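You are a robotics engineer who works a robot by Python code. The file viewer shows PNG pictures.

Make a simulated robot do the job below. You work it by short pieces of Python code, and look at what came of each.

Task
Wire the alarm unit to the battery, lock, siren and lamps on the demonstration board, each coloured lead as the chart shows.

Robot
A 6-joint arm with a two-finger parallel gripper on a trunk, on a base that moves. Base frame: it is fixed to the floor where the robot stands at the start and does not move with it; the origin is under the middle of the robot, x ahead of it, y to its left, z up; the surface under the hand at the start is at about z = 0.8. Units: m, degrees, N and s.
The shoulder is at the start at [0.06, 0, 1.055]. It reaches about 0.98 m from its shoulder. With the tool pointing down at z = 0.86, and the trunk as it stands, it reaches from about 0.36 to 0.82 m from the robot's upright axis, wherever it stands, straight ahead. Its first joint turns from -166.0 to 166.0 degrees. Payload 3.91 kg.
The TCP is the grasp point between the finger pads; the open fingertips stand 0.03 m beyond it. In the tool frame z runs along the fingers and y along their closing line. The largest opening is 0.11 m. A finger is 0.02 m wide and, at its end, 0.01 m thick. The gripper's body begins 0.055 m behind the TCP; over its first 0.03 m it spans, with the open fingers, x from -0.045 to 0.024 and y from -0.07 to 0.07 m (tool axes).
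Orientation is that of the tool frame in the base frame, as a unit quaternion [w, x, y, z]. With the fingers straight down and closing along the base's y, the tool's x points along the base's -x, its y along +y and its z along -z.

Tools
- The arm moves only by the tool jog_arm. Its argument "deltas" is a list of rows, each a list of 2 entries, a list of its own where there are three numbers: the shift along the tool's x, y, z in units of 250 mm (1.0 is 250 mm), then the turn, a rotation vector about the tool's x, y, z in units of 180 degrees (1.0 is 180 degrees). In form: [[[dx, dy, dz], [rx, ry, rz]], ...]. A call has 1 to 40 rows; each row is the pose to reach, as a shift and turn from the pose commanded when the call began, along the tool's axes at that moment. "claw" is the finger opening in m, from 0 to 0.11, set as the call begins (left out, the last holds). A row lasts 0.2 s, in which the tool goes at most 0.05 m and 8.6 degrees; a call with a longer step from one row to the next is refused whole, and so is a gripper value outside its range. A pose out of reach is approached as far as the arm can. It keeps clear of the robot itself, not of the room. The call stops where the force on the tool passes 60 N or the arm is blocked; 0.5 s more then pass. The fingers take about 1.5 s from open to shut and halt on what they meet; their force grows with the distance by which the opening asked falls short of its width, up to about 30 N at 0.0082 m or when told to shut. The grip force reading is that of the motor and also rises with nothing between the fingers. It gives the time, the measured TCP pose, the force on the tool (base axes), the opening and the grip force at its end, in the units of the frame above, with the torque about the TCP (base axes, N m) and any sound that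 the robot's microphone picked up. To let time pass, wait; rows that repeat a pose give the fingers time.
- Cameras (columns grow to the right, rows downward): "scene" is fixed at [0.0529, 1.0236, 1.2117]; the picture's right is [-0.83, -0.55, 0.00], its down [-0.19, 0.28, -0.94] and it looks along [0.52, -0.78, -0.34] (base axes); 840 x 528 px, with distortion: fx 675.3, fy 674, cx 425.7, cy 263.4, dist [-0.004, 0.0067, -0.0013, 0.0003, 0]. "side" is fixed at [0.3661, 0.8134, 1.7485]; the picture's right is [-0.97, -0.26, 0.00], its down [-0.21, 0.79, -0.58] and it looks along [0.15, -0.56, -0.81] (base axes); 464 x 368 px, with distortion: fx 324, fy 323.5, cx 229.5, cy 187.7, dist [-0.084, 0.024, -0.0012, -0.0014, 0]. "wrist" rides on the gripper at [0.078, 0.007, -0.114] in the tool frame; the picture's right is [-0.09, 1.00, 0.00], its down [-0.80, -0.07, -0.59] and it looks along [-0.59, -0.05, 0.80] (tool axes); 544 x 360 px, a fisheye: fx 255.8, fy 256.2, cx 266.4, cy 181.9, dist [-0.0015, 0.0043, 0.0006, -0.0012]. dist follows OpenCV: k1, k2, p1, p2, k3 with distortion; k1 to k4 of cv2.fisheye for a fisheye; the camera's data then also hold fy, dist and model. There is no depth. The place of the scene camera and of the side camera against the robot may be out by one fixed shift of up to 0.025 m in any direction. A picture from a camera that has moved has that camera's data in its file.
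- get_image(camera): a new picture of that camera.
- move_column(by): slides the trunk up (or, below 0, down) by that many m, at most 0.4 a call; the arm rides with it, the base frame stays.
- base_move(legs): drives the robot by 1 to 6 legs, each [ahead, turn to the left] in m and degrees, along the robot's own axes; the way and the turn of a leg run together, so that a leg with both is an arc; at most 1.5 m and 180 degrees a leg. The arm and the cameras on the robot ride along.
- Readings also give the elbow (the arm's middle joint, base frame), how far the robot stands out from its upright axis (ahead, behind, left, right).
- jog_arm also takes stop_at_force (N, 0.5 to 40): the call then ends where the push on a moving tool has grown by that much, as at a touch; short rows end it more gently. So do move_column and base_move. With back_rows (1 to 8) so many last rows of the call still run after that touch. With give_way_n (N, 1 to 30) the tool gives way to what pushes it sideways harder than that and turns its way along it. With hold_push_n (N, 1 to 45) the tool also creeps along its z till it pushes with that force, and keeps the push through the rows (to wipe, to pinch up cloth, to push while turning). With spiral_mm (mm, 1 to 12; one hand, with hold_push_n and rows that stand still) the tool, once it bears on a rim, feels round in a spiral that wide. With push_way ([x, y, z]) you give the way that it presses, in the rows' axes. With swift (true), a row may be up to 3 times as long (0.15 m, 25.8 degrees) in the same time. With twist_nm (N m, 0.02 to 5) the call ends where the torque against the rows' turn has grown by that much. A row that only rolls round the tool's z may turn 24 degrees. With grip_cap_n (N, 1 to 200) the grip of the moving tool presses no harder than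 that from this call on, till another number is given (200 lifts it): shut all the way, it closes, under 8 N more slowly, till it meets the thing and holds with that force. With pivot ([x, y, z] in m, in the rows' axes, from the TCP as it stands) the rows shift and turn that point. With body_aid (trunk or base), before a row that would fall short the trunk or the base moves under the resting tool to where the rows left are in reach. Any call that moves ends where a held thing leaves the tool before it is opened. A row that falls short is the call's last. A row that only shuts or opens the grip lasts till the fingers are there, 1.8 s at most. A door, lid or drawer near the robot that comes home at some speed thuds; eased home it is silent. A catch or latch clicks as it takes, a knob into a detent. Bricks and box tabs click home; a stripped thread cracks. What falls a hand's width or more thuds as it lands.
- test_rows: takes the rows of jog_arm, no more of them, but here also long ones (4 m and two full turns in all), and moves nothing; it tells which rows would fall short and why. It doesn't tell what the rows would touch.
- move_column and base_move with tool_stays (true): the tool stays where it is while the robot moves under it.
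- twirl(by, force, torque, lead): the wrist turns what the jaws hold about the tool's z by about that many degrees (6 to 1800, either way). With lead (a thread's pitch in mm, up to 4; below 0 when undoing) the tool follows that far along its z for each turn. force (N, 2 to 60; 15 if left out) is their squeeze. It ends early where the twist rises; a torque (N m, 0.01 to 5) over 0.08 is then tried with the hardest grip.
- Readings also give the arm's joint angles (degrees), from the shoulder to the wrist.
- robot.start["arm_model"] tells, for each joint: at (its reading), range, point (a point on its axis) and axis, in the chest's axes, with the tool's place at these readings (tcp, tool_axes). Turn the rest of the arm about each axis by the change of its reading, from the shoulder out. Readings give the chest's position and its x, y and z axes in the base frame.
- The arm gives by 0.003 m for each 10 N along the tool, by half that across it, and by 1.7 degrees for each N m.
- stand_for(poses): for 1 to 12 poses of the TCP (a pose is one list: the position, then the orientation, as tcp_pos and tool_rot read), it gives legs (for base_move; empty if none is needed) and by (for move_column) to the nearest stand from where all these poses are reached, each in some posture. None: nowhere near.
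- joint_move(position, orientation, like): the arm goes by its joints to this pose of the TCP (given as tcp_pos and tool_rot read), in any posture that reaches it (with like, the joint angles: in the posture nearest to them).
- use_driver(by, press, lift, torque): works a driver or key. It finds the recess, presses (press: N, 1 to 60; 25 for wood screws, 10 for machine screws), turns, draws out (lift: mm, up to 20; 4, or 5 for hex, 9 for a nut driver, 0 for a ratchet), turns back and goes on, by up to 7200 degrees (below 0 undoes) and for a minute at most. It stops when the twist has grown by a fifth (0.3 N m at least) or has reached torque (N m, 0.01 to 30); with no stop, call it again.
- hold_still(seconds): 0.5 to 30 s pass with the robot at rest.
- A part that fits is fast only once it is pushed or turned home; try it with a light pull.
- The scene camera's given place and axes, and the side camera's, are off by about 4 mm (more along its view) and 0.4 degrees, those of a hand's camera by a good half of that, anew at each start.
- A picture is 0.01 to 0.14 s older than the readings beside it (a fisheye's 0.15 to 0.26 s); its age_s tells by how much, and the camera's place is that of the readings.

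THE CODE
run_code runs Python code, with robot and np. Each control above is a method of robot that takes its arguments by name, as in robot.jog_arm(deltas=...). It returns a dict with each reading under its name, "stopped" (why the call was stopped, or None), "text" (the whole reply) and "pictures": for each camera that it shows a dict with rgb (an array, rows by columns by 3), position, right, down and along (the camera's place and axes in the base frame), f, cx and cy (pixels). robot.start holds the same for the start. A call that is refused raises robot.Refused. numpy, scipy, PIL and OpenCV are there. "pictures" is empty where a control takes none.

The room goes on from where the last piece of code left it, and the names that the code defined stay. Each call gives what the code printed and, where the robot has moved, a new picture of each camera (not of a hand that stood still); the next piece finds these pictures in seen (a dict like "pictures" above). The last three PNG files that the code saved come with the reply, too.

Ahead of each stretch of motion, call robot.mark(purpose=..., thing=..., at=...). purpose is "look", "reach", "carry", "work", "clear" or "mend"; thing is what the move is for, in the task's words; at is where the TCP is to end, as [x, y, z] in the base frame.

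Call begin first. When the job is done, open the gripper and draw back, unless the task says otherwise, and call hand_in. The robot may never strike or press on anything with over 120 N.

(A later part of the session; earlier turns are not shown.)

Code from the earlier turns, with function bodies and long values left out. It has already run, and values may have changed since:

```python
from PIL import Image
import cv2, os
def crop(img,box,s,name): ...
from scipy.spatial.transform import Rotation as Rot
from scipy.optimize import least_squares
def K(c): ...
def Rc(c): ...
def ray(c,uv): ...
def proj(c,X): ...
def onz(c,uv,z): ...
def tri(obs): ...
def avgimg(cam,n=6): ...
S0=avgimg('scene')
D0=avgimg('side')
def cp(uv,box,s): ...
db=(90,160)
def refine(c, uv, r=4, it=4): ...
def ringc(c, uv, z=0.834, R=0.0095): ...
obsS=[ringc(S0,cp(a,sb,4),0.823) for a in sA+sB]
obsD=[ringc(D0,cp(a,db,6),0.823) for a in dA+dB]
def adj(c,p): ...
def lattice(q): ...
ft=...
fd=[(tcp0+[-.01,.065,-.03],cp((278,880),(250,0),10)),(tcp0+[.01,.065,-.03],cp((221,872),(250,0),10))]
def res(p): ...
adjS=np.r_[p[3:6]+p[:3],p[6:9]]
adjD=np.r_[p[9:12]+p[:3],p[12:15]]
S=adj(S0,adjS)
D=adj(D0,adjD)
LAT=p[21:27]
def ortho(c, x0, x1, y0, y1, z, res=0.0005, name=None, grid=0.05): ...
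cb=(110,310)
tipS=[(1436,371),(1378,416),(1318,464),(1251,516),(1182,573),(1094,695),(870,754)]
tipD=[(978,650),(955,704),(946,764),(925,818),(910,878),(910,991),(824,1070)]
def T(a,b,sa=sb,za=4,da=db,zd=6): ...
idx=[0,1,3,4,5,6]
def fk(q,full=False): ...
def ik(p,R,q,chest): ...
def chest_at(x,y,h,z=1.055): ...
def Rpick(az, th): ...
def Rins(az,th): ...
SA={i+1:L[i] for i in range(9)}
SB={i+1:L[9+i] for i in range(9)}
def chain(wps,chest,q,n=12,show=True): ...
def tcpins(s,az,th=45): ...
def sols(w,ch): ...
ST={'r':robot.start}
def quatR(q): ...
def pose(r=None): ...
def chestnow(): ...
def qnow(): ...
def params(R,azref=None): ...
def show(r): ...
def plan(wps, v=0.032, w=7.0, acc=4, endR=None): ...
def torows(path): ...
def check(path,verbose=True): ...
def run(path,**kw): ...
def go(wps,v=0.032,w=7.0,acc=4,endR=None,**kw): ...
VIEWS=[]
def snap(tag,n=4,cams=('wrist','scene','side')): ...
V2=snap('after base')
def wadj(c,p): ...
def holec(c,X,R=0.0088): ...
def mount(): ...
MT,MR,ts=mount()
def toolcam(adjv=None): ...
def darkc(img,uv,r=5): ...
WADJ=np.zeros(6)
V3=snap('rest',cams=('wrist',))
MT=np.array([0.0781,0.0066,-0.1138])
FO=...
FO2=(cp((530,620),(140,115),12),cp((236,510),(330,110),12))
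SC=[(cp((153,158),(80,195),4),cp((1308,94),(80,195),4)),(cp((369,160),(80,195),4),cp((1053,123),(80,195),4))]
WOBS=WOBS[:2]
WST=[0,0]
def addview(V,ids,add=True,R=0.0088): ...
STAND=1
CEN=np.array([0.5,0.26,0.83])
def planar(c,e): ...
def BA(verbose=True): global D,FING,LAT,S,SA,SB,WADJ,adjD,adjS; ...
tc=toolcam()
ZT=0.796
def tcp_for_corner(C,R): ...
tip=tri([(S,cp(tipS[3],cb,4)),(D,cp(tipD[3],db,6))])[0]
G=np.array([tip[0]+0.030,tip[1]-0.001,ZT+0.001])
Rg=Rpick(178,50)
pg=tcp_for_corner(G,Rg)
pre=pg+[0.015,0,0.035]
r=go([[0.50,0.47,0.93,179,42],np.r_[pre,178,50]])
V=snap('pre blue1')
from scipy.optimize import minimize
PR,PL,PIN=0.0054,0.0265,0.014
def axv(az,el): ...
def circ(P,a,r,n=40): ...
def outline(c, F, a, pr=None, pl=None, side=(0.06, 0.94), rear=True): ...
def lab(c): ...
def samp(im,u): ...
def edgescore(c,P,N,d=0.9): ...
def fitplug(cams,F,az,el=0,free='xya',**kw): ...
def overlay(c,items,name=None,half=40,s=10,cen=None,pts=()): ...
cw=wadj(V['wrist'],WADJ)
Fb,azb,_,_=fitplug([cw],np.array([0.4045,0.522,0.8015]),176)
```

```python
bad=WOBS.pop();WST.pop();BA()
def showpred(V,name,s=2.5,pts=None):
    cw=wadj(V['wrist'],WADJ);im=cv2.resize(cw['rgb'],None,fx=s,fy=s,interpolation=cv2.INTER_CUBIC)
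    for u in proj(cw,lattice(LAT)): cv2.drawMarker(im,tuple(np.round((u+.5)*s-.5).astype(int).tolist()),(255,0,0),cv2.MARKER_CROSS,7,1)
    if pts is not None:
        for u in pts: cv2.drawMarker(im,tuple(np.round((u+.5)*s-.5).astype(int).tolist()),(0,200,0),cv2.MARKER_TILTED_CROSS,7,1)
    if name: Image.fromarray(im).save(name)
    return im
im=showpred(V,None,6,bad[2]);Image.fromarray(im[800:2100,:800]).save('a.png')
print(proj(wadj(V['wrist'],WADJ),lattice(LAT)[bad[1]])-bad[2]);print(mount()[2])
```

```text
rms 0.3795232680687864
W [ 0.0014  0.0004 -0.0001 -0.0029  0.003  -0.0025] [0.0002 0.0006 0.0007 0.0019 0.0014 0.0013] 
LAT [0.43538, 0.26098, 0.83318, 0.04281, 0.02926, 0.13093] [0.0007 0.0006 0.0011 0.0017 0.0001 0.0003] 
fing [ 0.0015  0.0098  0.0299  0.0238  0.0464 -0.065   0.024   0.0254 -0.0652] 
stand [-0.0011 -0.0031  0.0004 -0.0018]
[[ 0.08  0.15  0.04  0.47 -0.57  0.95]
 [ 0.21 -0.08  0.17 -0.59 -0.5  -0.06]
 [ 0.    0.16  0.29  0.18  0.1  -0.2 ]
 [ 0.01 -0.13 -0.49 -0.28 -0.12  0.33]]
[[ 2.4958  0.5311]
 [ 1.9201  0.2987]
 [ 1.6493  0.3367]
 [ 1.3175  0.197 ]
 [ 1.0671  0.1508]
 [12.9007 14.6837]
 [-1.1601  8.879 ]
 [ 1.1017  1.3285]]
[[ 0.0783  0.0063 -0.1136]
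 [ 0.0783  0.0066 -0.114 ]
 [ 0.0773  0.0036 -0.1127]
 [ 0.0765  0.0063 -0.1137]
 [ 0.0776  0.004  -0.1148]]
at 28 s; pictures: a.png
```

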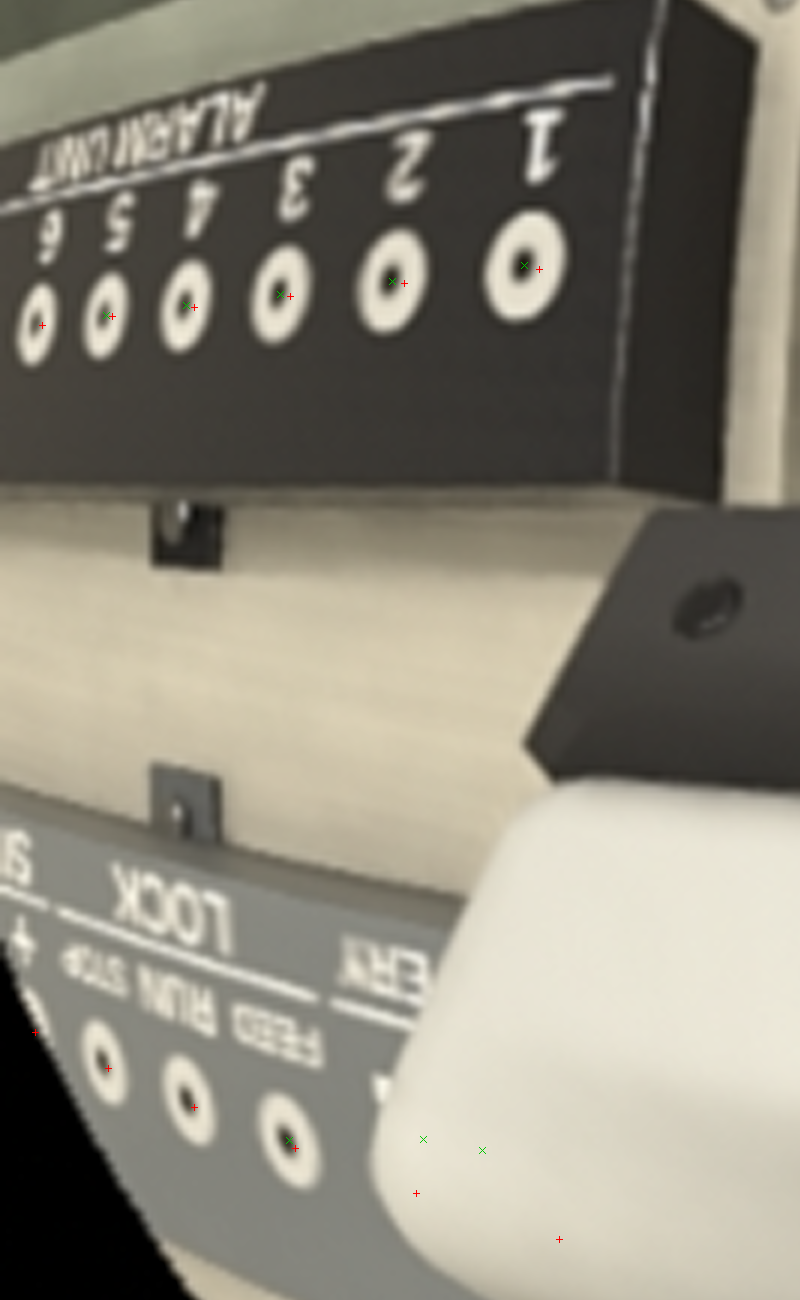

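```python
addview(V,[0,1,2,3,4,5,11,12,13])
def camfromtool(c,p,R):
    c=dict(c);c['position']=p+R@MT;c['right'],c['down'],c['along']=(R@MR).T;return c
def pnp(c,ids,u):
    L=lattice(LAT)[ids]
    o=least_squares(lambda e:np.r_[(proj(wadj(adj(c,e),WADJ),L)-u).ravel()/.3,e[:3]/.01,e[3:]/.02],np.zeros(6),x_scale=.01)
    return o.x,np.sqrt(np.mean(o.fun**2))
vs=[VIEWS[0],VIEWS[1],V2,V3,V]
for v,(c,ids,u) in zip(vs,WOBS):
    p,R=v['pose']
    print(v['tag'],'rel rot',np.round(np.degrees(Rot.from_matrix(Rc(c)@(R@MR).T).as_rotvec()),2),'rel pos',(c['position']-p-R@MT)*1000)
    ct=camfromtool(c,p,R);L=lattice(LAT)[ids]
    print('   resid given',np.round((proj(wadj(c,WADJ),L)-u).mean(0),2),' from tcp',np.round((proj(wadj(ct,WADJ),L)-u).mean(0),2))
    e,s=pnp(c,ids,u);print('   pnp',np.round(e[:3]*1000,1),np.round(np.degrees(e[3:]),2),s)
print(r['text'])
```

```text
pred-obs [1.31 0.57] [0.57 0.44]
start rel rot [-0.03  0.14 -0.04] rel pos [-0.2 -0.3 -0.2]
   resid given [-0.45 -0.51]  from tcp [-0.78 -1.02]
   pnp [-1.1 -2.7 -0.4] [ 0.07 -0.06  0.05] 0.1988492393667092
over board rel rot [ 0.01 -0.09  0.08] rel pos [-0.1523 -0.      0.2154]
   resid given [-2.84 -0.33]  from tcp [-2.84 -0.07]
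   pnp [-0.7 -2.1  0.6] [-0.25 -0.   -0.1 ] 0.24599367222202498
after base rel rot [ 0.04 -0.05 -0.05] rel pos [ 0.476  -3.0516 -1.2716]
   resid given [ 0.18 -0.05]  from tcp [-2.1   0.82]
   pnp [0.2 0.9 0.4] [-0.12  0.04 -0.01] 0.28013356596175654
rest rel rot [ 0.04 -0.05  0.06] rel pos [ 1.5057 -0.2954 -0.5482]
   resid given [-0.18  0.07]  from tcp [-0.15  1.54]
   pnp [-0.1 -0.3 -0.7] [ 0.02 -0.03  0.03] 0.3014511341750517
pre blue1 rel rot [0.08 0.17 0.03] rel pos [ 0.9778 -2.6864  0.2573]
   resid given [1.31 0.57]  from tcp [-0.08  1.22]
   pnp [ 0.1  3.2 -0.1] [-0.14 -0.33 -0.11] 0.15403109904528323
time_s: 28.2
tcp_pos: [0.4588, 0.5228, 0.8579]
tool_rot: [-0.423, 0.017, 0.906, 0.008]
contact_force: [0.8, -0.1, 0.2]
wrist_torque: [-0.01, -0.01, -0.01]
opening: 0.0195
finger_force: 0.2
joint angles: [88.4, 51.0, 0.0, 95.4, 10.8, 82.9, 7.7]
elbow: [0.3854, 0.4649, 1.2782]
joints allow a turn about the tool's z of: [160.0, -180.0]
trunk travel left (down, up): [-0.48, 0.13]
robot x, y, heading: [0.0684, 0.3409, 100.4]
stands out: [0.26, 0.26, 0.263, 0.63]
chest position: [0.0694, 0.3399, 1.0553]
chest axes: [[-0.1782, 0.984, 0.0], [-0.984, -0.1782, 0.0002], [0.0002, 0.0, 1.0]]
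at 28 s; pictures: none, as the robot has not moved
```

```python
READ=[]   # readings of this stand
CH=[([0.0693,0.3383,1.0546],100.28),([0.0694,0.3399,1.0553],100.26),([0.0678,0.3405,1.0547],99.97)]
def chest_avg():
    return chest_at(*np.mean([c[0] for c in CH],0)[:2],np.mean([c[1] for c in CH]),np.mean([c[0][2] for c in CH]))
def note(r):
    ST['r']=r;ST['cam']=None;a=r['chest axes'][0]
    if CH and abs(r['chest position'][2]-np.mean([c[0][2] for c in CH]))>0.004: print('!! trunk moved',r['chest position'],r['trunk travel left (down, up)'])
    CH.append((r['chest position'],np.degrees(np.arctan2(a[1],a[0]))));READ.append(r)
def rawpose(r): return np.array(r['tcp_pos'],float),quatR(r['tool_rot'])
def fkpose(r):
    cp_,cR=chest_avg();p,R=fk(np.array(r['joint angles'],float)[idx]);return cp_+cR@p,cR@R
def pose(r=None,verbose=False):
    r=r or ST['r'];ps=[rawpose(r),fkpose(r)]
    if ST.get('cam') is None: ST['cam']=robot.get_image(camera='wrist')['pictures']['wrist']
    c=ST['cam'];Rt=Rc(c)@MR.T;ps.append((c['position']-Rt@MT,Rt))
    p=np.mean([a for a,b in ps],0);R=Rot.from_matrix([b for a,b in ps]).mean().as_matrix()
    if verbose: print('pose spread mm',np.round((np.array([a for a,b in ps])-p)*1000,1).tolist())
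    return p,R
def chestnow(): return chest_avg()
def run(path,**kw):
    r=robot.jog_arm(deltas=torows(path),**kw);note(r);show(r);return r
def snap(tag,n=4,cams=('wrist','scene','side')):
    o={'tag':tag,'pose':pose(verbose=True),'r':ST['r']}
    for k in cams:
        robot.get_image(camera=k); o[k]=avgimg(k,n)
    o['wrist']=camfromtool(o['wrist'],*o['pose'])
    o['cw']=wadj(o['wrist'],WADJ)
    if 'scene' in o:o['S']=adj(o['scene'],adjS)
    if 'side' in o:o['D']=adj(o['side'],adjD)
    VIEWS.append(o);return o
ST['cam']=None
V=snap('pre blue1')
WOBS[-1]=(V['wrist'],)+WOBS[-1][1:]
BA()
cw=wadj(V['wrist'],WADJ)
for n,F,az in (('red',[0.404,0.434,0.8015],178),('purple',[0.404,0.464,0.8015],178),('blue',[0.405,0.522,0.8015],176),('white',[0.396,0.605,0.8015],175),('brown',[0.425,0.652,0.8015],173)):
    print(n,fitplug([cw,S],np.array(F),az,free='xyza'))
Fb,azb,_,_=fitplug([cw],np.array([0.4045,0.522,0.8015]),176);print(Fb,azb)
Image.fromarray(np.hstack([overlay(cw,[(Fb,axv(azb,0))],s=8),overlay(S,[(Fb,axv(azb,0))],s=8)])).save('a.png')
```

```text
pose spread mm [[-0.6, 1.4, -0.3], [0.7, -0.2, 0.3], [-0.0, -1.2, 0.0]]
rms 0.39135580079091603
W [ 0.0015  0.0002 -0.0004 -0.0042  0.0023 -0.0029] [0.0002 0.0005 0.0007 0.0015 0.0012 0.0012] 
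LAT [0.43542, 0.26043, 0.83397, 0.0421, 0.02919, 0.13064] [0.0006 0.0005 0.0009 0.0015 0.0001 0.0002] 
fing [ 0.0016  0.0099  0.0299  0.0236  0.0467 -0.0648  0.0238  0.0256 -0.0649] 
stand [-0.0011 -0.0032  0.0004 -0.001 ]
[[ 0.11  0.33  0.1   1.14 -0.4   0.92]
 [ 0.13 -0.27  0.09 -1.01 -0.24 -0.1 ]
 [-0.1  -0.04  0.25 -0.24  0.42  0.24]
 [-0.09 -0.33 -0.53 -0.71  0.2   0.77]
 [ 0.2   0.4   0.06 -0.16 -1.23 -0.44]]
red (array([0.4022, 0.433 , 0.8031]), np.float64(177.3732937051407), np.float64(0.0), np.float32(66.079544))
purple (array([0.4034, 0.4632, 0.803 ]), np.float64(177.26477308162242), np.float64(0.0), np.float32(68.76837))
blue (array([0.4058, 0.5234, 0.8025]), np.float64(177.13026410576572), np.float64(0.0), np.float32(64.30904))
white (array([0.3956, 0.6046, 0.803 ]), np.float64(174.29450283340614), np.float64(0.0), np.float32(37.404366))
brown (array([0.4275, 0.6504, 0.8022]), np.float64(174.3421559517193), np.float64(0.0), np.float32(41.16165))
[0.4044 0.5231 0.8015] 177.60231242868807
at 28 s; pictures: a.png
```

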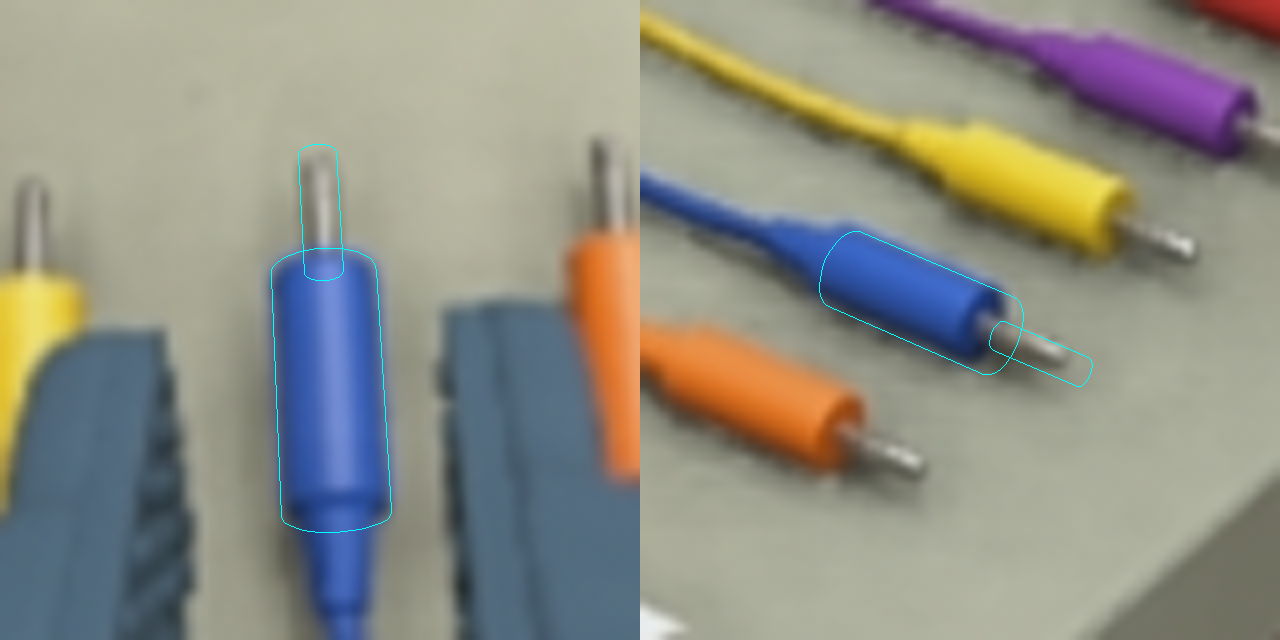

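```python
PR,PL,PIN=0.0053,0.026,0.0135
ZT=0.797
def grasp_pose(F,az,zs,th=50,s=0.0165,clear=0.0004):
    R=Rpick(az,th);C=np.array(F)-axv(az,0)*s;C[2]=zs+clear
    return tcp_for_corner(C,R),R
def hold(n=1):
    return [pose()]*n
Fb,azb,_,_=fitplug([cw],np.array([0.405,0.523,0.8024]),177.4);print(Fb,azb)
pg,Rg=grasp_pose(Fb,177.4,ZT)
robot.mark(purpose='reach',thing='blue lead',at=pg.tolist())
path=plan([np.r_[pg+[0.002,0,0.012],177.4,50],np.r_[pg,177.4,50]],v=0.012,acc=2);path+=[path[-1]]*2
r=run(path)
V=snap('at blue1',cams=('wrist','scene'));print(pg,V['pose'][0])
Fb2,az2,_,_=fitplug([V['cw']],Fb,177.4);print(Fb2,az2)
Image.fromarray(np.hstack([overlay(V['cw'],[(Fb2,axv(az2,0))],s=8),overlay(V['S'],[(Fb2,axv(az2,0))],s=8)])).save('a.png')
```

```text
[0.4049 0.523  0.8024] 177.9372340054816
t 29.8 stop None tcp [0.4386 0.5236 0.8267] az,th [177.3  50.2] F [0.8, 1.5, 6.9] M [-0.01, 0.13, 0.02] open 0.0196 0.1 q [87.9 52.9 98.9 11.8 77.6  7.2]
   > mean force: [0.49, 0.81, 7.72]
   > joints allow a turn about the tool's z of: [160.0, -180.0]
pose spread mm [[0.1, 0.8, 0.6], [-0.2, -0.2, -0.0], [0.1, -0.6, -0.6]]
[0.4379 0.5215 0.8243] [0.4386 0.5236 0.8267]
[0.4067 0.5225 0.8024] 177.74557381547808
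at 30 s; pictures: scene, wrist, side, a.png
```

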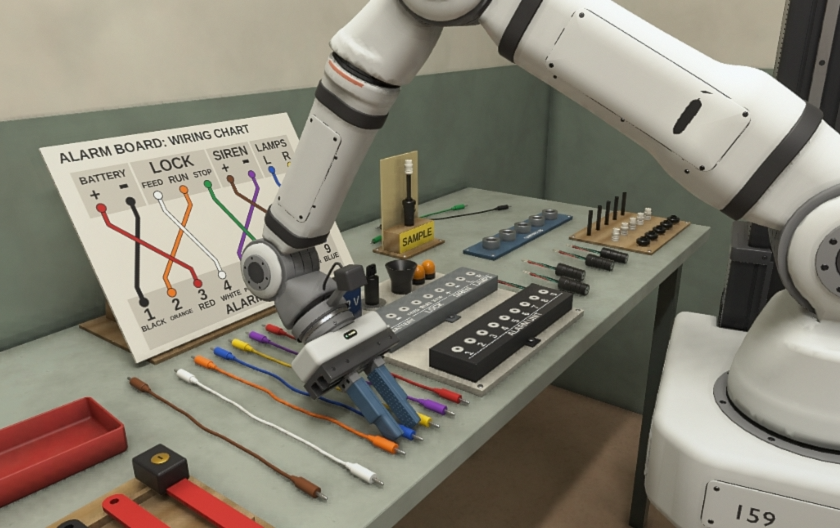

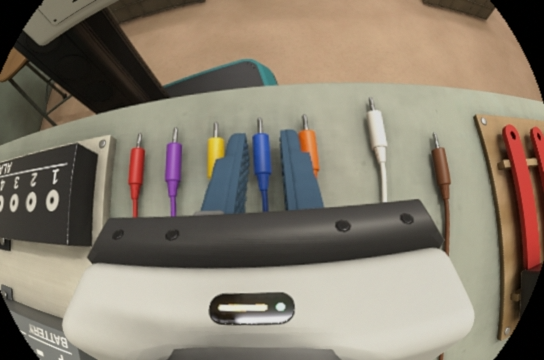

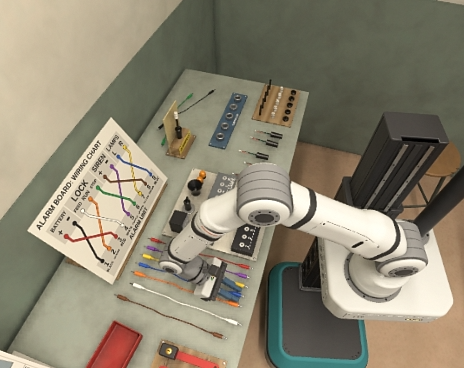

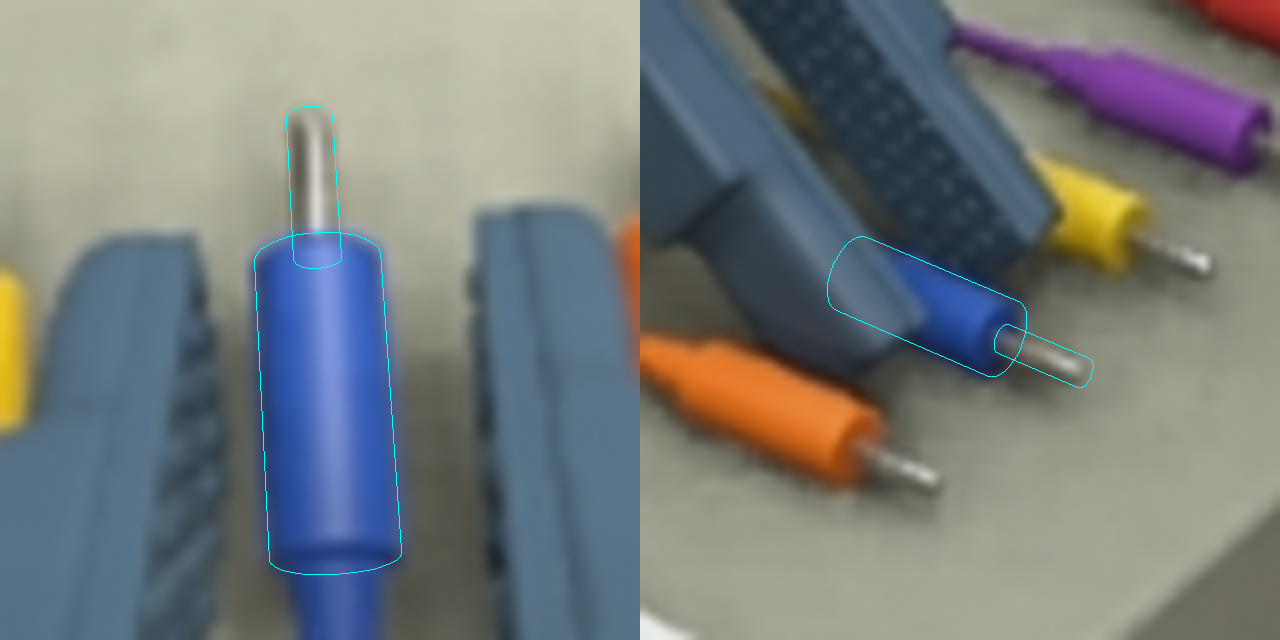

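```python
ZT=0.7995
def shift(ds,**kw):
    p,R=pose();return run([(p+np.array(d),R) for d in ds],**kw)
robot.mark(purpose='reach',thing='blue lead',at=(V['pose'][0]+[0.0025,-0.001,0.0005]).tolist())
r=shift([[0.0025,-0.001,0.002]]*2)
r=shift([[0,0,0]],claw=0.0)
V=snap('grip blue1',cams=('wrist','scene'))
Fb2,az2,_,_=fitplug([V['cw']],np.array([0.4078,0.5225,ZT+PR]),177.4,side=(0.04,0.3),rear=False);print(Fb2,az2)
Image.fromarray(np.hstack([overlay(V['cw'],[(Fb2,axv(az2,0))],s=8),overlay(V['S'],[(Fb2,axv(az2,0))],s=8)])).save('a.png')
p,R=V['pose'];print('in tool',R.T@(Fb2-p),R.T@axv(az2,0))
```

```text
t 30.3 stop None tcp [0.4394 0.5229 0.8269] az,th [177.3  50.3] F [-1.0, 1.0, 2.3] M [0.04, 0.05, -0.06] open 0.0196 0.1 q [88.  53.  98.7 11.7 77.9  7.1]
   > joints allow a turn about the tool's z of: [160.0, -180.0]
t 31.1 stop None tcp [0.4407 0.5233 0.8263] az,th [177.2  49.8] F [0.4, 0.3, 0.8] M [-0.01, 0.0, 0.01] open 0.0093 30.0 q [88.1 52.8 98.8 11.8 77.4  6.9]
   > mean force: [-0.43, -0.1, 0.73]
   > joints allow a turn about the tool's z of: [160.0, -180.0]
pose spread mm [[-0.9, 0.3, -0.1], [-0.2, -0.7, 0.7], [1.1, 0.5, -0.6]]
[0.4079 0.5252 0.8048] 172.82747200857423
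in tool [0.0048 0.0002 0.039 ] [0.6434 0.0765 0.7617]
at 31 s; pictures: scene, wrist, side, a.png
```

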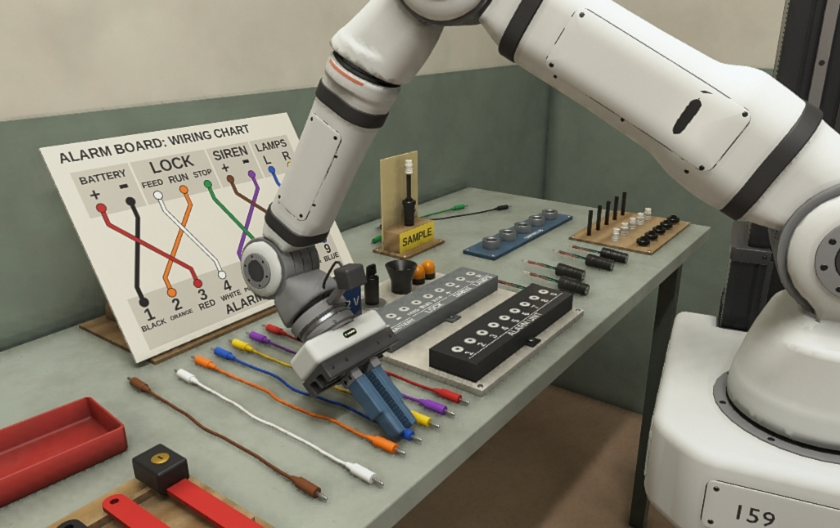

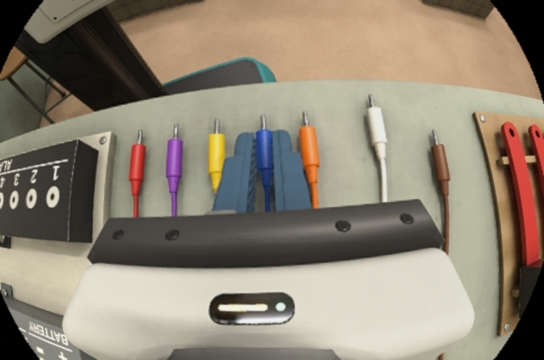

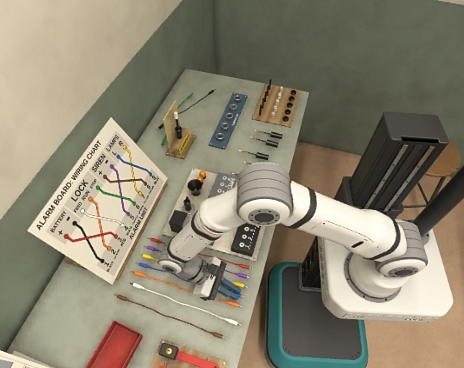

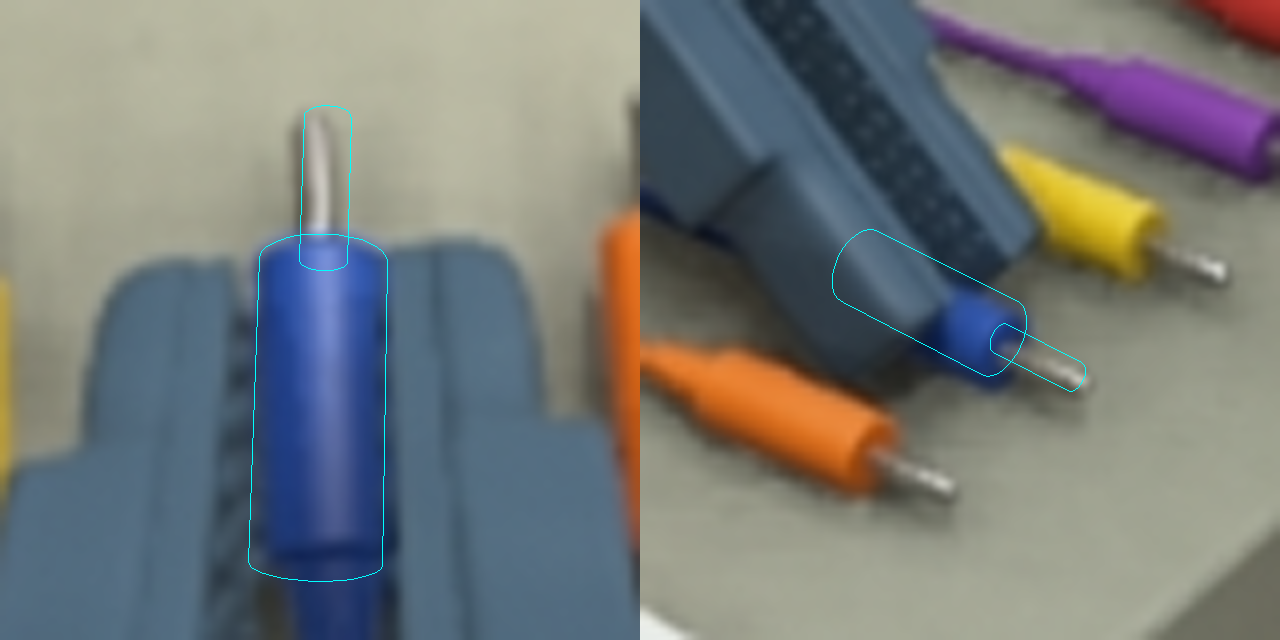

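```python
robot.mark(purpose='carry',thing='blue lead',at=[0.52,0.42,1.17])
p,R=pose()
r=go([np.r_[p+[0.008,0,0.04],177,48],[0.56,0.51,1.02,160,25],[0.57,0.49,1.14,140,5],[0.52,0.42,1.17,120,-10]],v=0.028)
V=snap('blue lifted')
crop(V['scene']['rgb'],(230,0,530,420),3,'a.png')
```

```text
rows 21 end q [ 94.   7. 101. -10.  69.  70.] min|J5| 69.0 max dq [1. 3. 3. 3. 2. 6.] bad [] err 0.0
t 35.8 stop None tcp [0.521  0.4208 1.1708] az,th [119.9 -10.2] F [0.9, 0.0, -0.5] M [-0.02, -0.04, 0.0] open 0.0093 30.0 q [ 93.3   6.7 100.9 -10.2  68.8  70.4]
   > joints allow a turn about the tool's z of: [100.0, -240.0]
pose spread mm [[-0.4, 0.9, -0.4], [0.2, -0.0, -0.2], [0.2, -0.9, 0.6]]
at 36 s; pictures: scene, wrist, side, a.png
```

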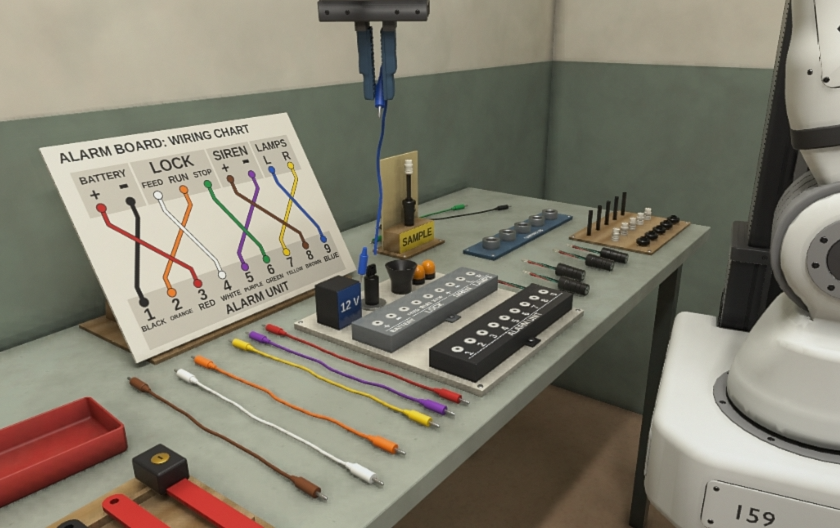

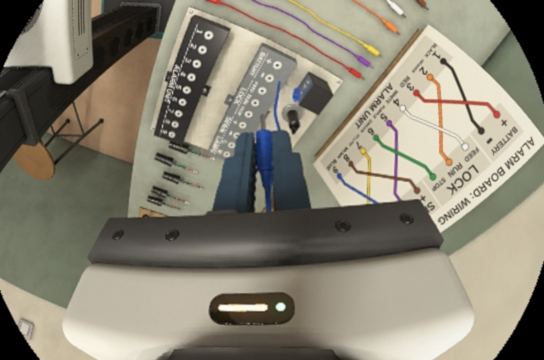

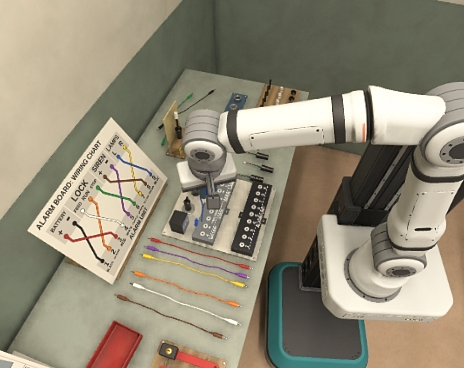

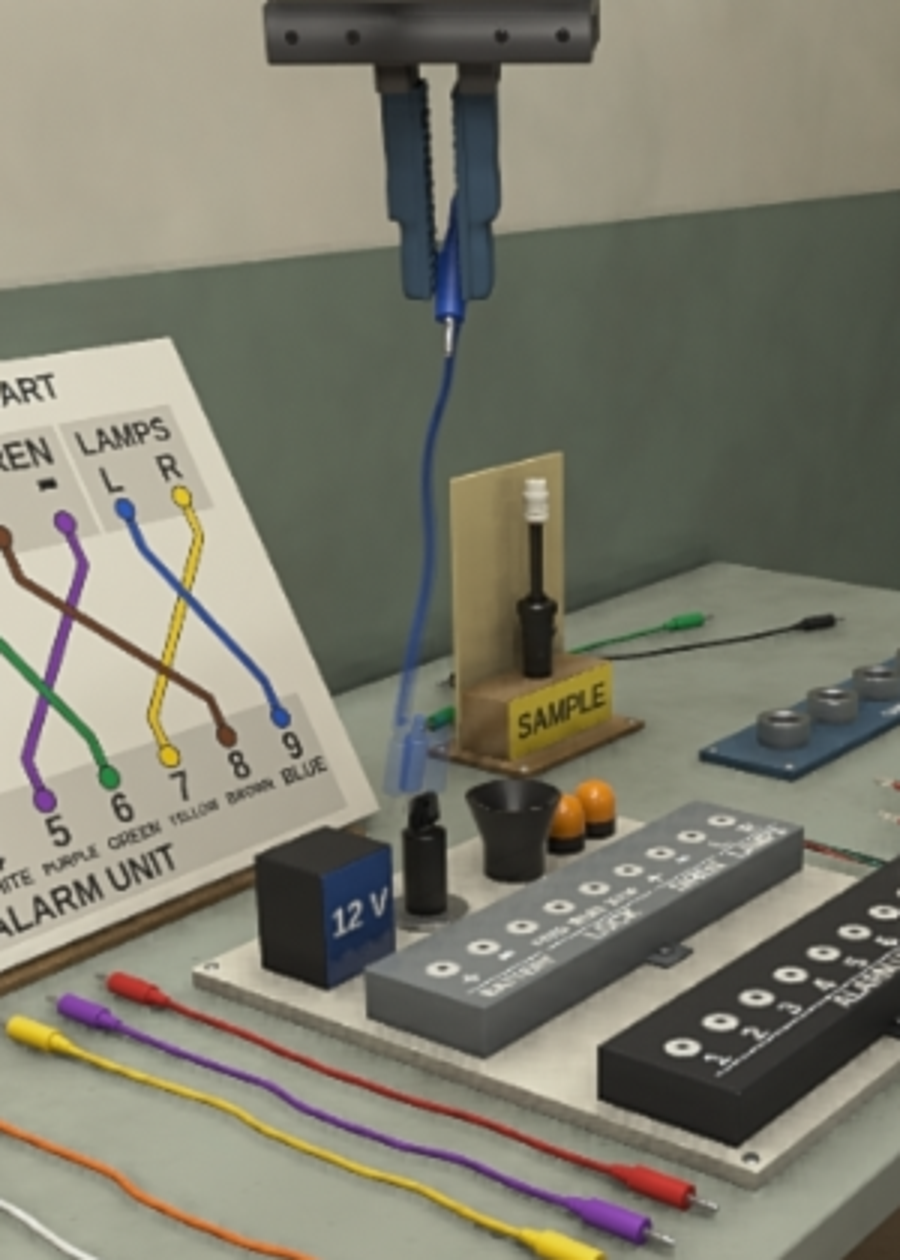

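```python
V=snap('blue hang',n=1)
crop(V['scene']['rgb'],(300,60,460,330),4,'a.png')
crop(V['wrist']['rgb'],(200,40,350,220),6,'b.png')
crop(V['side']['rgb'],(160,150,260,260),9,'c.png')
```

```text
pose spread mm [[-0.4, 0.9, -0.4], [0.2, -0.0, -0.2], [0.2, -0.9, 0.6]]
at 40 s; pictures: a.png, b.png, c.png
```

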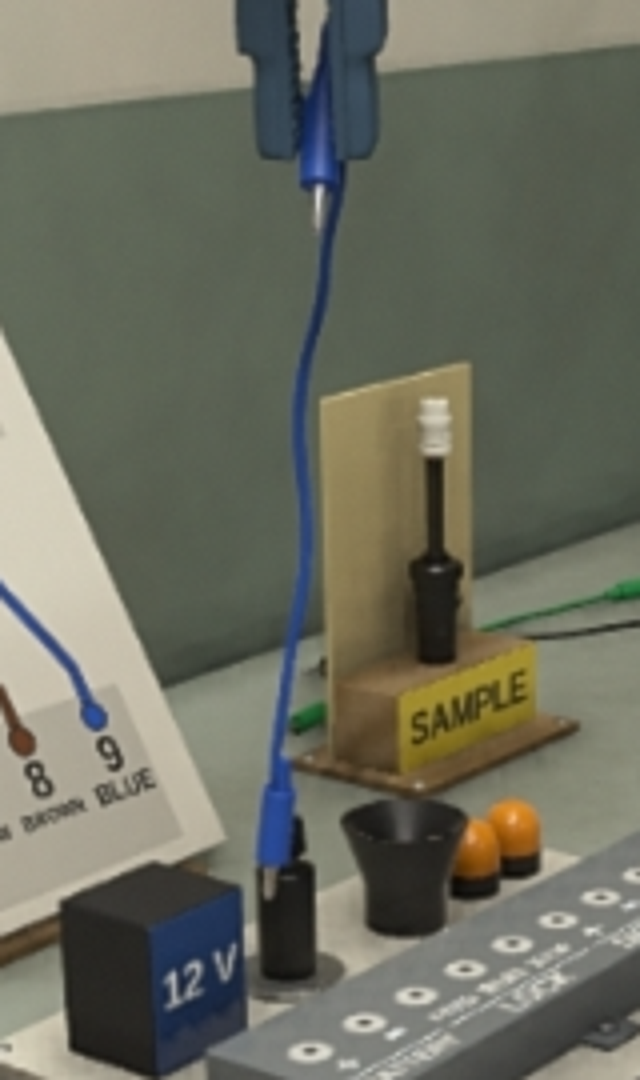

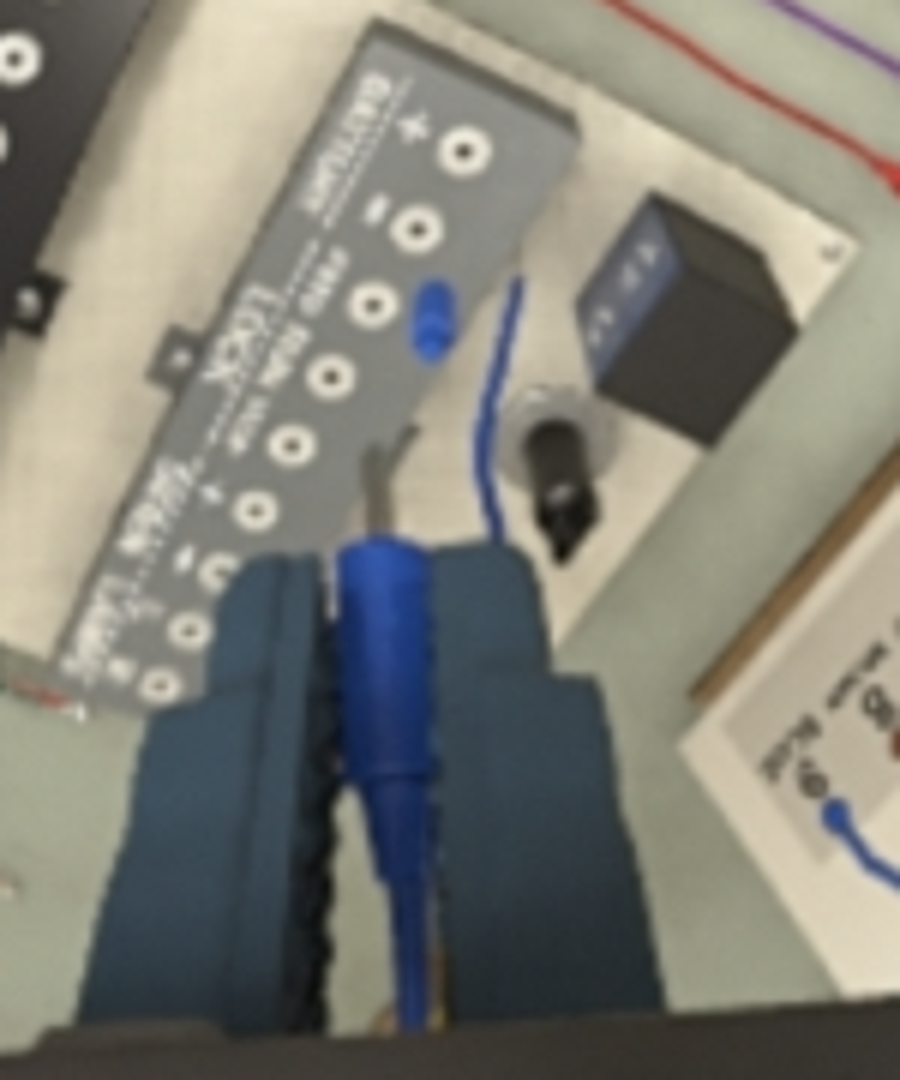

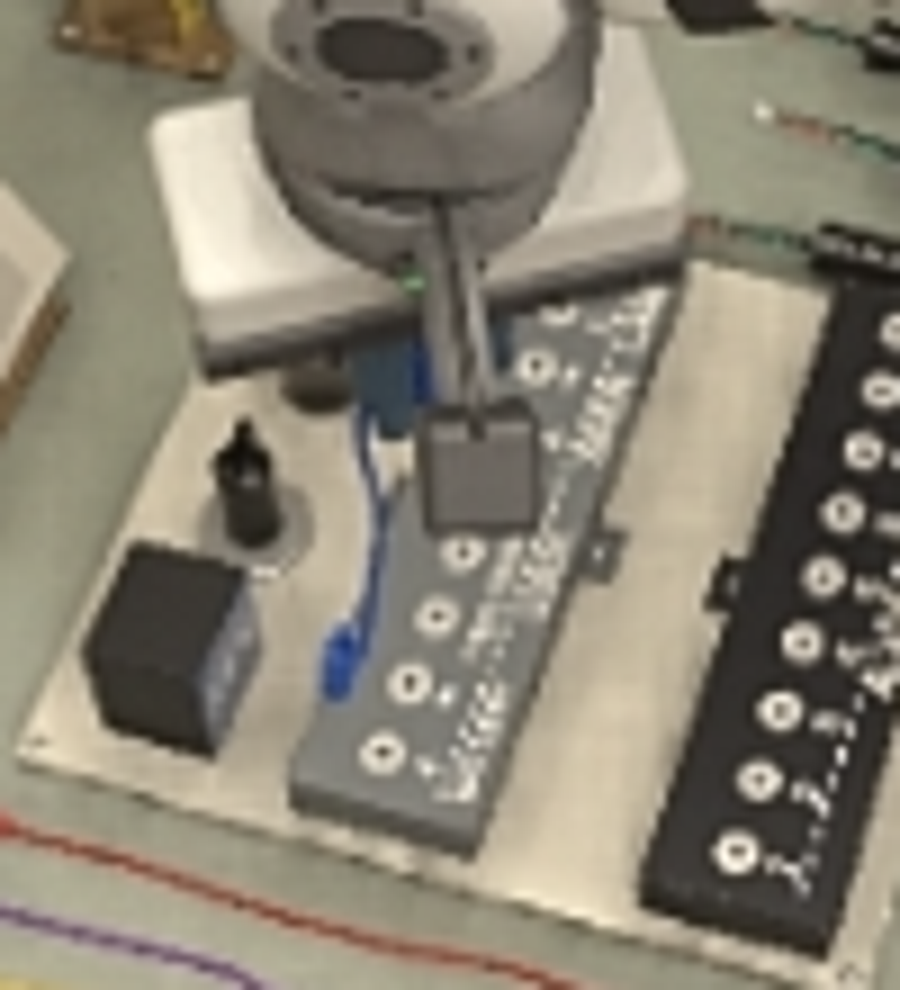

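```python
print(tri([(V['S'],cp((268,900),(300,60),4)),(V['D'],cp((335,715),(160,150),9))]))
ZS=0.836
Ft=np.array([0.0048,0.0,0.039]);At=np.array([np.cos(np.radians(50)),0,np.sin(np.radians(50))])
def ins_tcp(s,az,h,Ft=None,th=50):
    # TCP pose with the pin tip h above the socket top
    R=Rins(az,th);F=np.array([s[0],s[1],ZS+h+PIN]);return np.r_[F-R@(globals()['Ft'] if Ft is None else Ft),az,th-90]
pre=ins_tcp(SA[9],98,0.010);print(pre)
robot.mark(purpose='carry',thing='blue lead',at=pre[:3].tolist())
r=go([[0.515,0.39,1.10,116,-16],[0.48,0.29,1.04,108,-28],[0.437,0.195,0.95,100,-38],pre],v=0.02,w=6)
V=snap('pre A9')
crop(V['scene']['rgb'],(340,150,620,370),5,'a.png')
crop(V['wrist']['rgb'],(200,70,340,190),8,'b.png')
```

```text
(array([0.5755, 0.3891, 0.8941]), [array([-1.7,  0.3]), array([ 0.7, -0.4])])
[  0.4275   0.1649   0.8925  98.     -40.    ]
rows 25 end q [117.  28. 135. -93.  36. 153.] min|J5| 36.0 max dq [1. 3. 2. 5. 3. 5.] bad [] err 0.0
t 45.9 stop None tcp [0.428  0.1639 0.8945] az,th [ 98.3 -39.9] F [-0.5, 0.6, 0.0] M [0.02, 0.02, 0.02] open 0.0093 30.0 q [116.8  27.4 135.  -92.7  35.6 152.1]
   > joints allow a turn about the tool's z of: [20.0, -320.0]
pose spread mm [[-0.2, 1.1, 0.3], [0.2, 0.4, 0.0], [0.0, -1.5, -0.3]]
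at 46 s; pictures: scene, wrist, side, a.png, b.png
```

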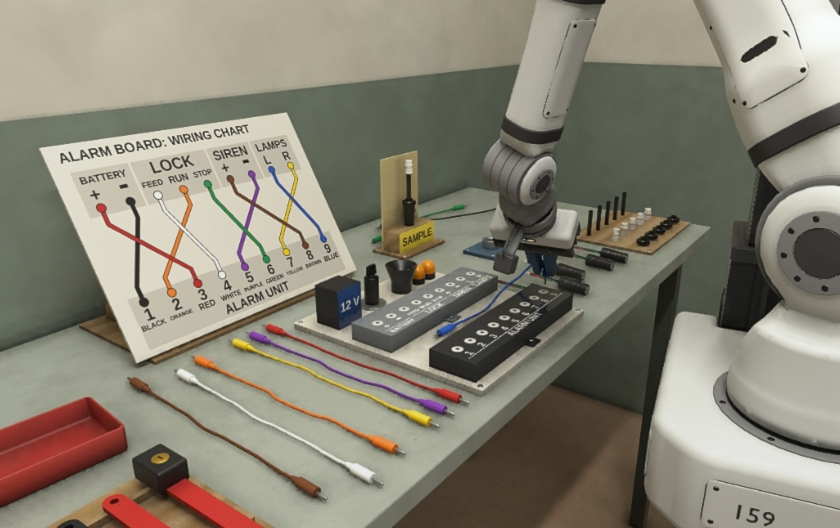

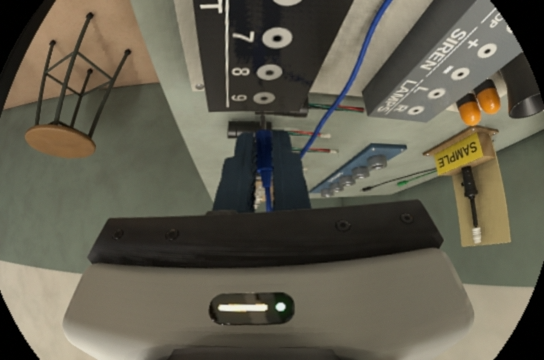

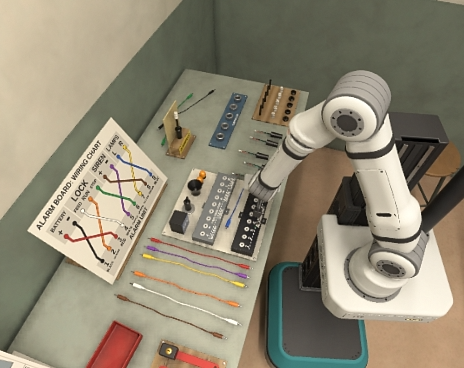

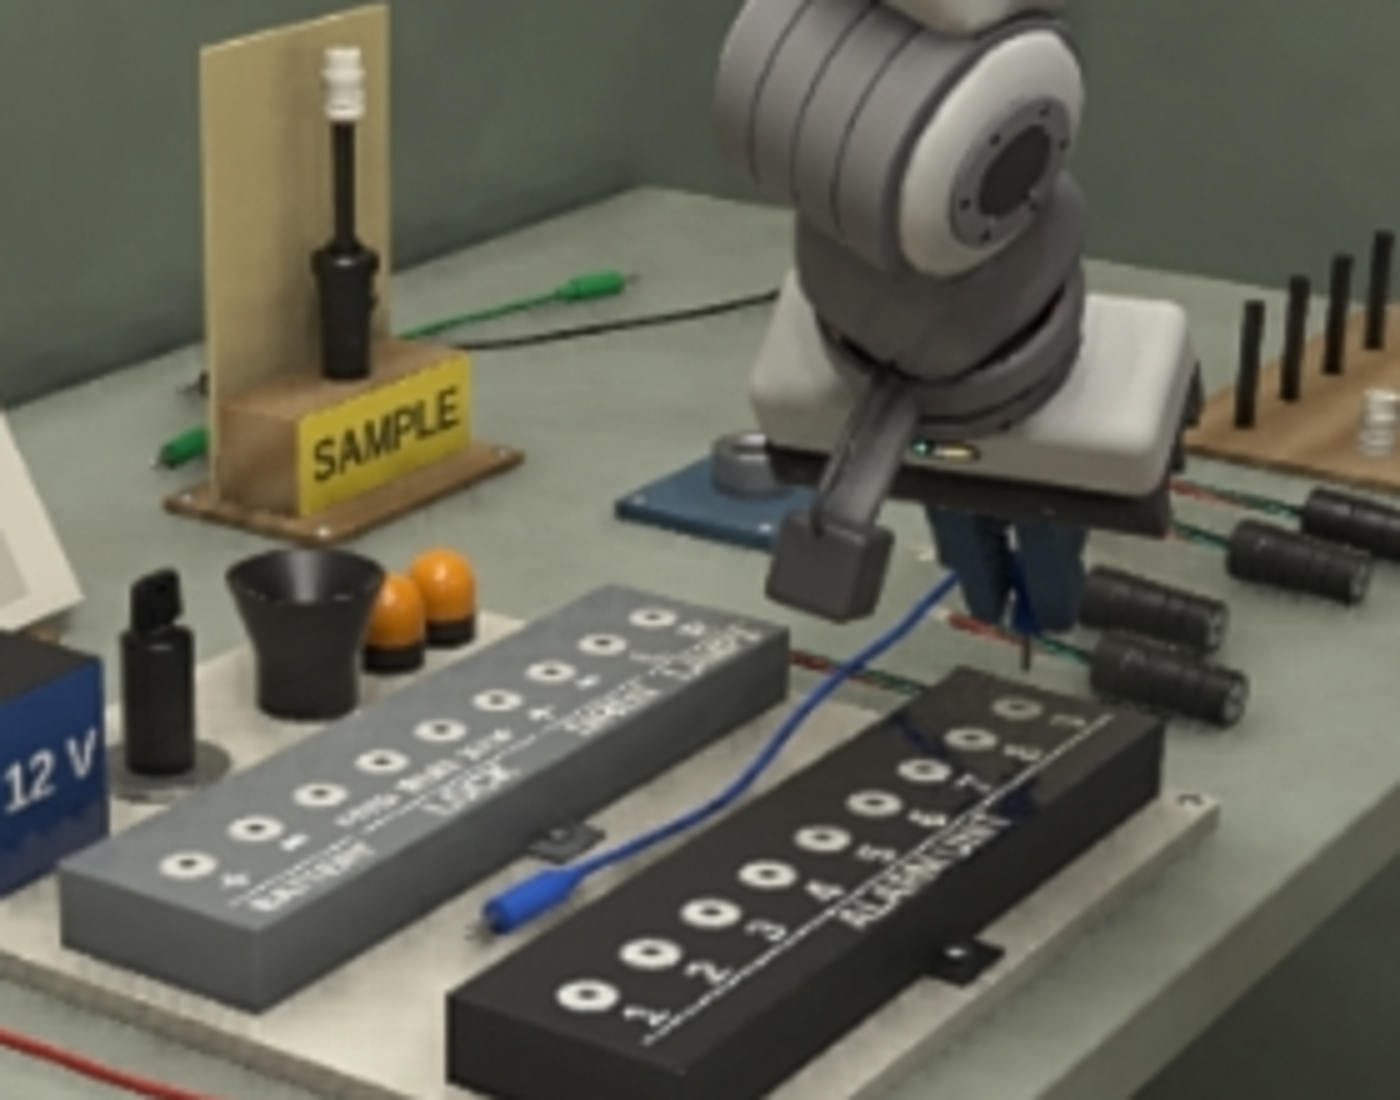

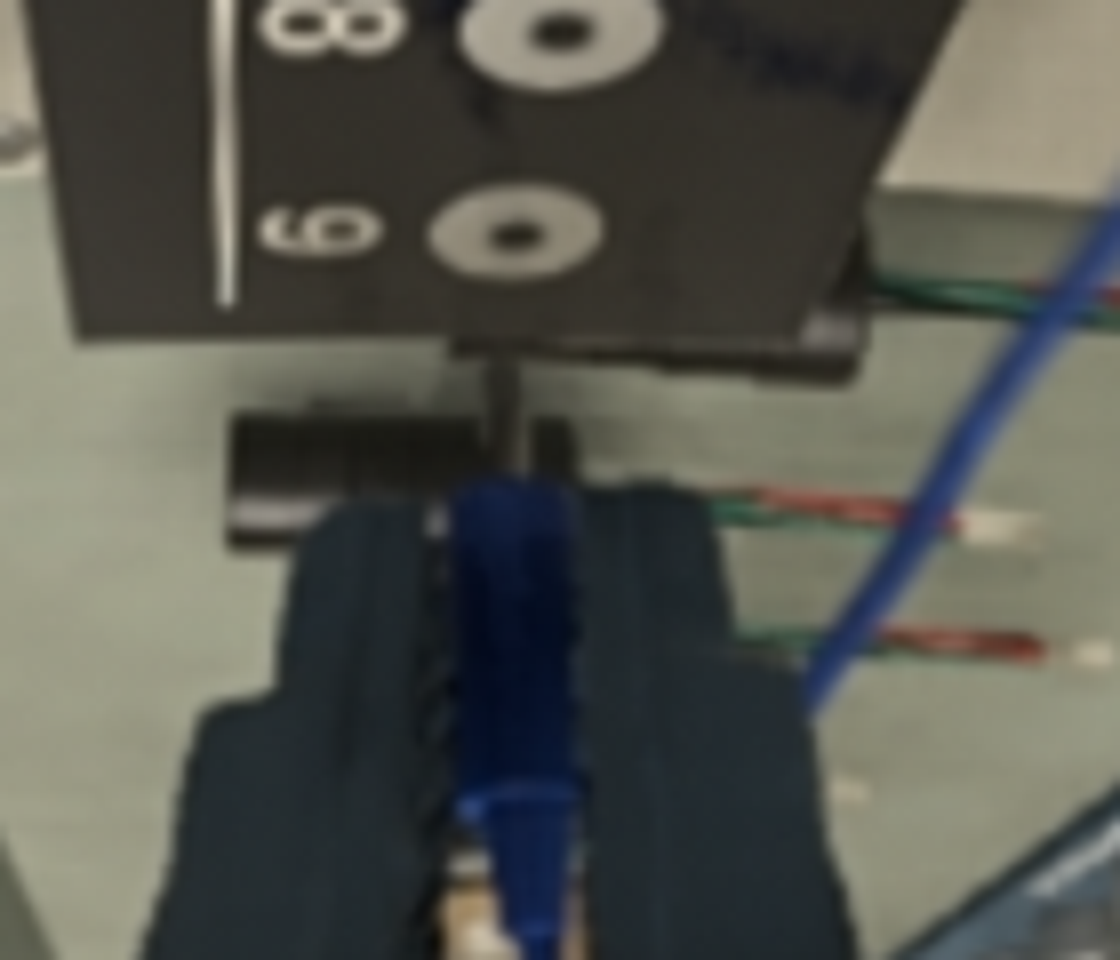

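```python
u=addview(V,[5,6,7,8,14,15,16,17]);print(proj(V['cw'],lattice(LAT)[[5,6,7,8,14,15,16,17]])-u)
BA()
V['cw']=wadj(V['wrist'],WADJ);V['S']=adj(V['scene'],adjS)
p,R=V['pose'];F=p+R@Ft;a=R@At;print('F',F,a,'socket',SA[9])
Image.fromarray(np.hstack([overlay(V['cw'],[(F,a)],s=8,pts=[SA[9]],cen=proj(V['cw'],F)),overlay(V['S'],[(F,a)],s=16,half=20,pts=[SA[9]],cen=proj(V['S'],F+a*.01))])).save('a.png')
showpred(V,'b.png');
```

```text
pred-obs [-3.93 -3.45] [0.87 2.82]
[[ -5.5055 -10.8662]
 [ -5.164   -2.1593]
 [ -3.6393  -2.0611]
 [ -2.9578  -2.0996]
 [ -3.9545  -3.0916]
 [ -3.6649  -2.6422]
 [ -3.4979  -2.42  ]
 [ -3.0385  -2.2816]]
rms 1.2978022399001181
W [ 0.0018 -0.0005 -0.0021 -0.0108  0.0001 -0.0051] [0.0002 0.0004 0.0005 0.0013 0.0012 0.0011] 
LAT [0.43656, 0.25961, 0.83572, 0.03835, 0.02915, 0.13075] [0.0004 0.0004 0.0006 0.0014 0.     0.0002] 
fing [ 0.0018  0.0101  0.0293  0.0234  0.048  -0.0649  0.0233  0.0264 -0.0648] 
stand [-0.0002 -0.0031  0.0009  0.0014]
[[ 0.1   0.41  0.3   2.46  0.38  0.51]
 [-0.04 -0.34 -0.12 -0.94  0.57 -0.25]
 [ 0.26 -0.04  0.46 -0.   -0.12  1.71]
 [ 0.27 -0.34 -0.32 -0.47 -0.31  2.24]
 [-0.05 -0.15 -0.08  0.51  1.16  0.4 ]
 [-0.47  0.56 -0.56 -4.37  0.48 -5.07]]
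F [0.4312 0.1428 0.8615] [ 0.0007  0.0025 -1.    ] socket [0.4321 0.1431 0.8357]
at 46 s; pictures: a.png, b.png
```

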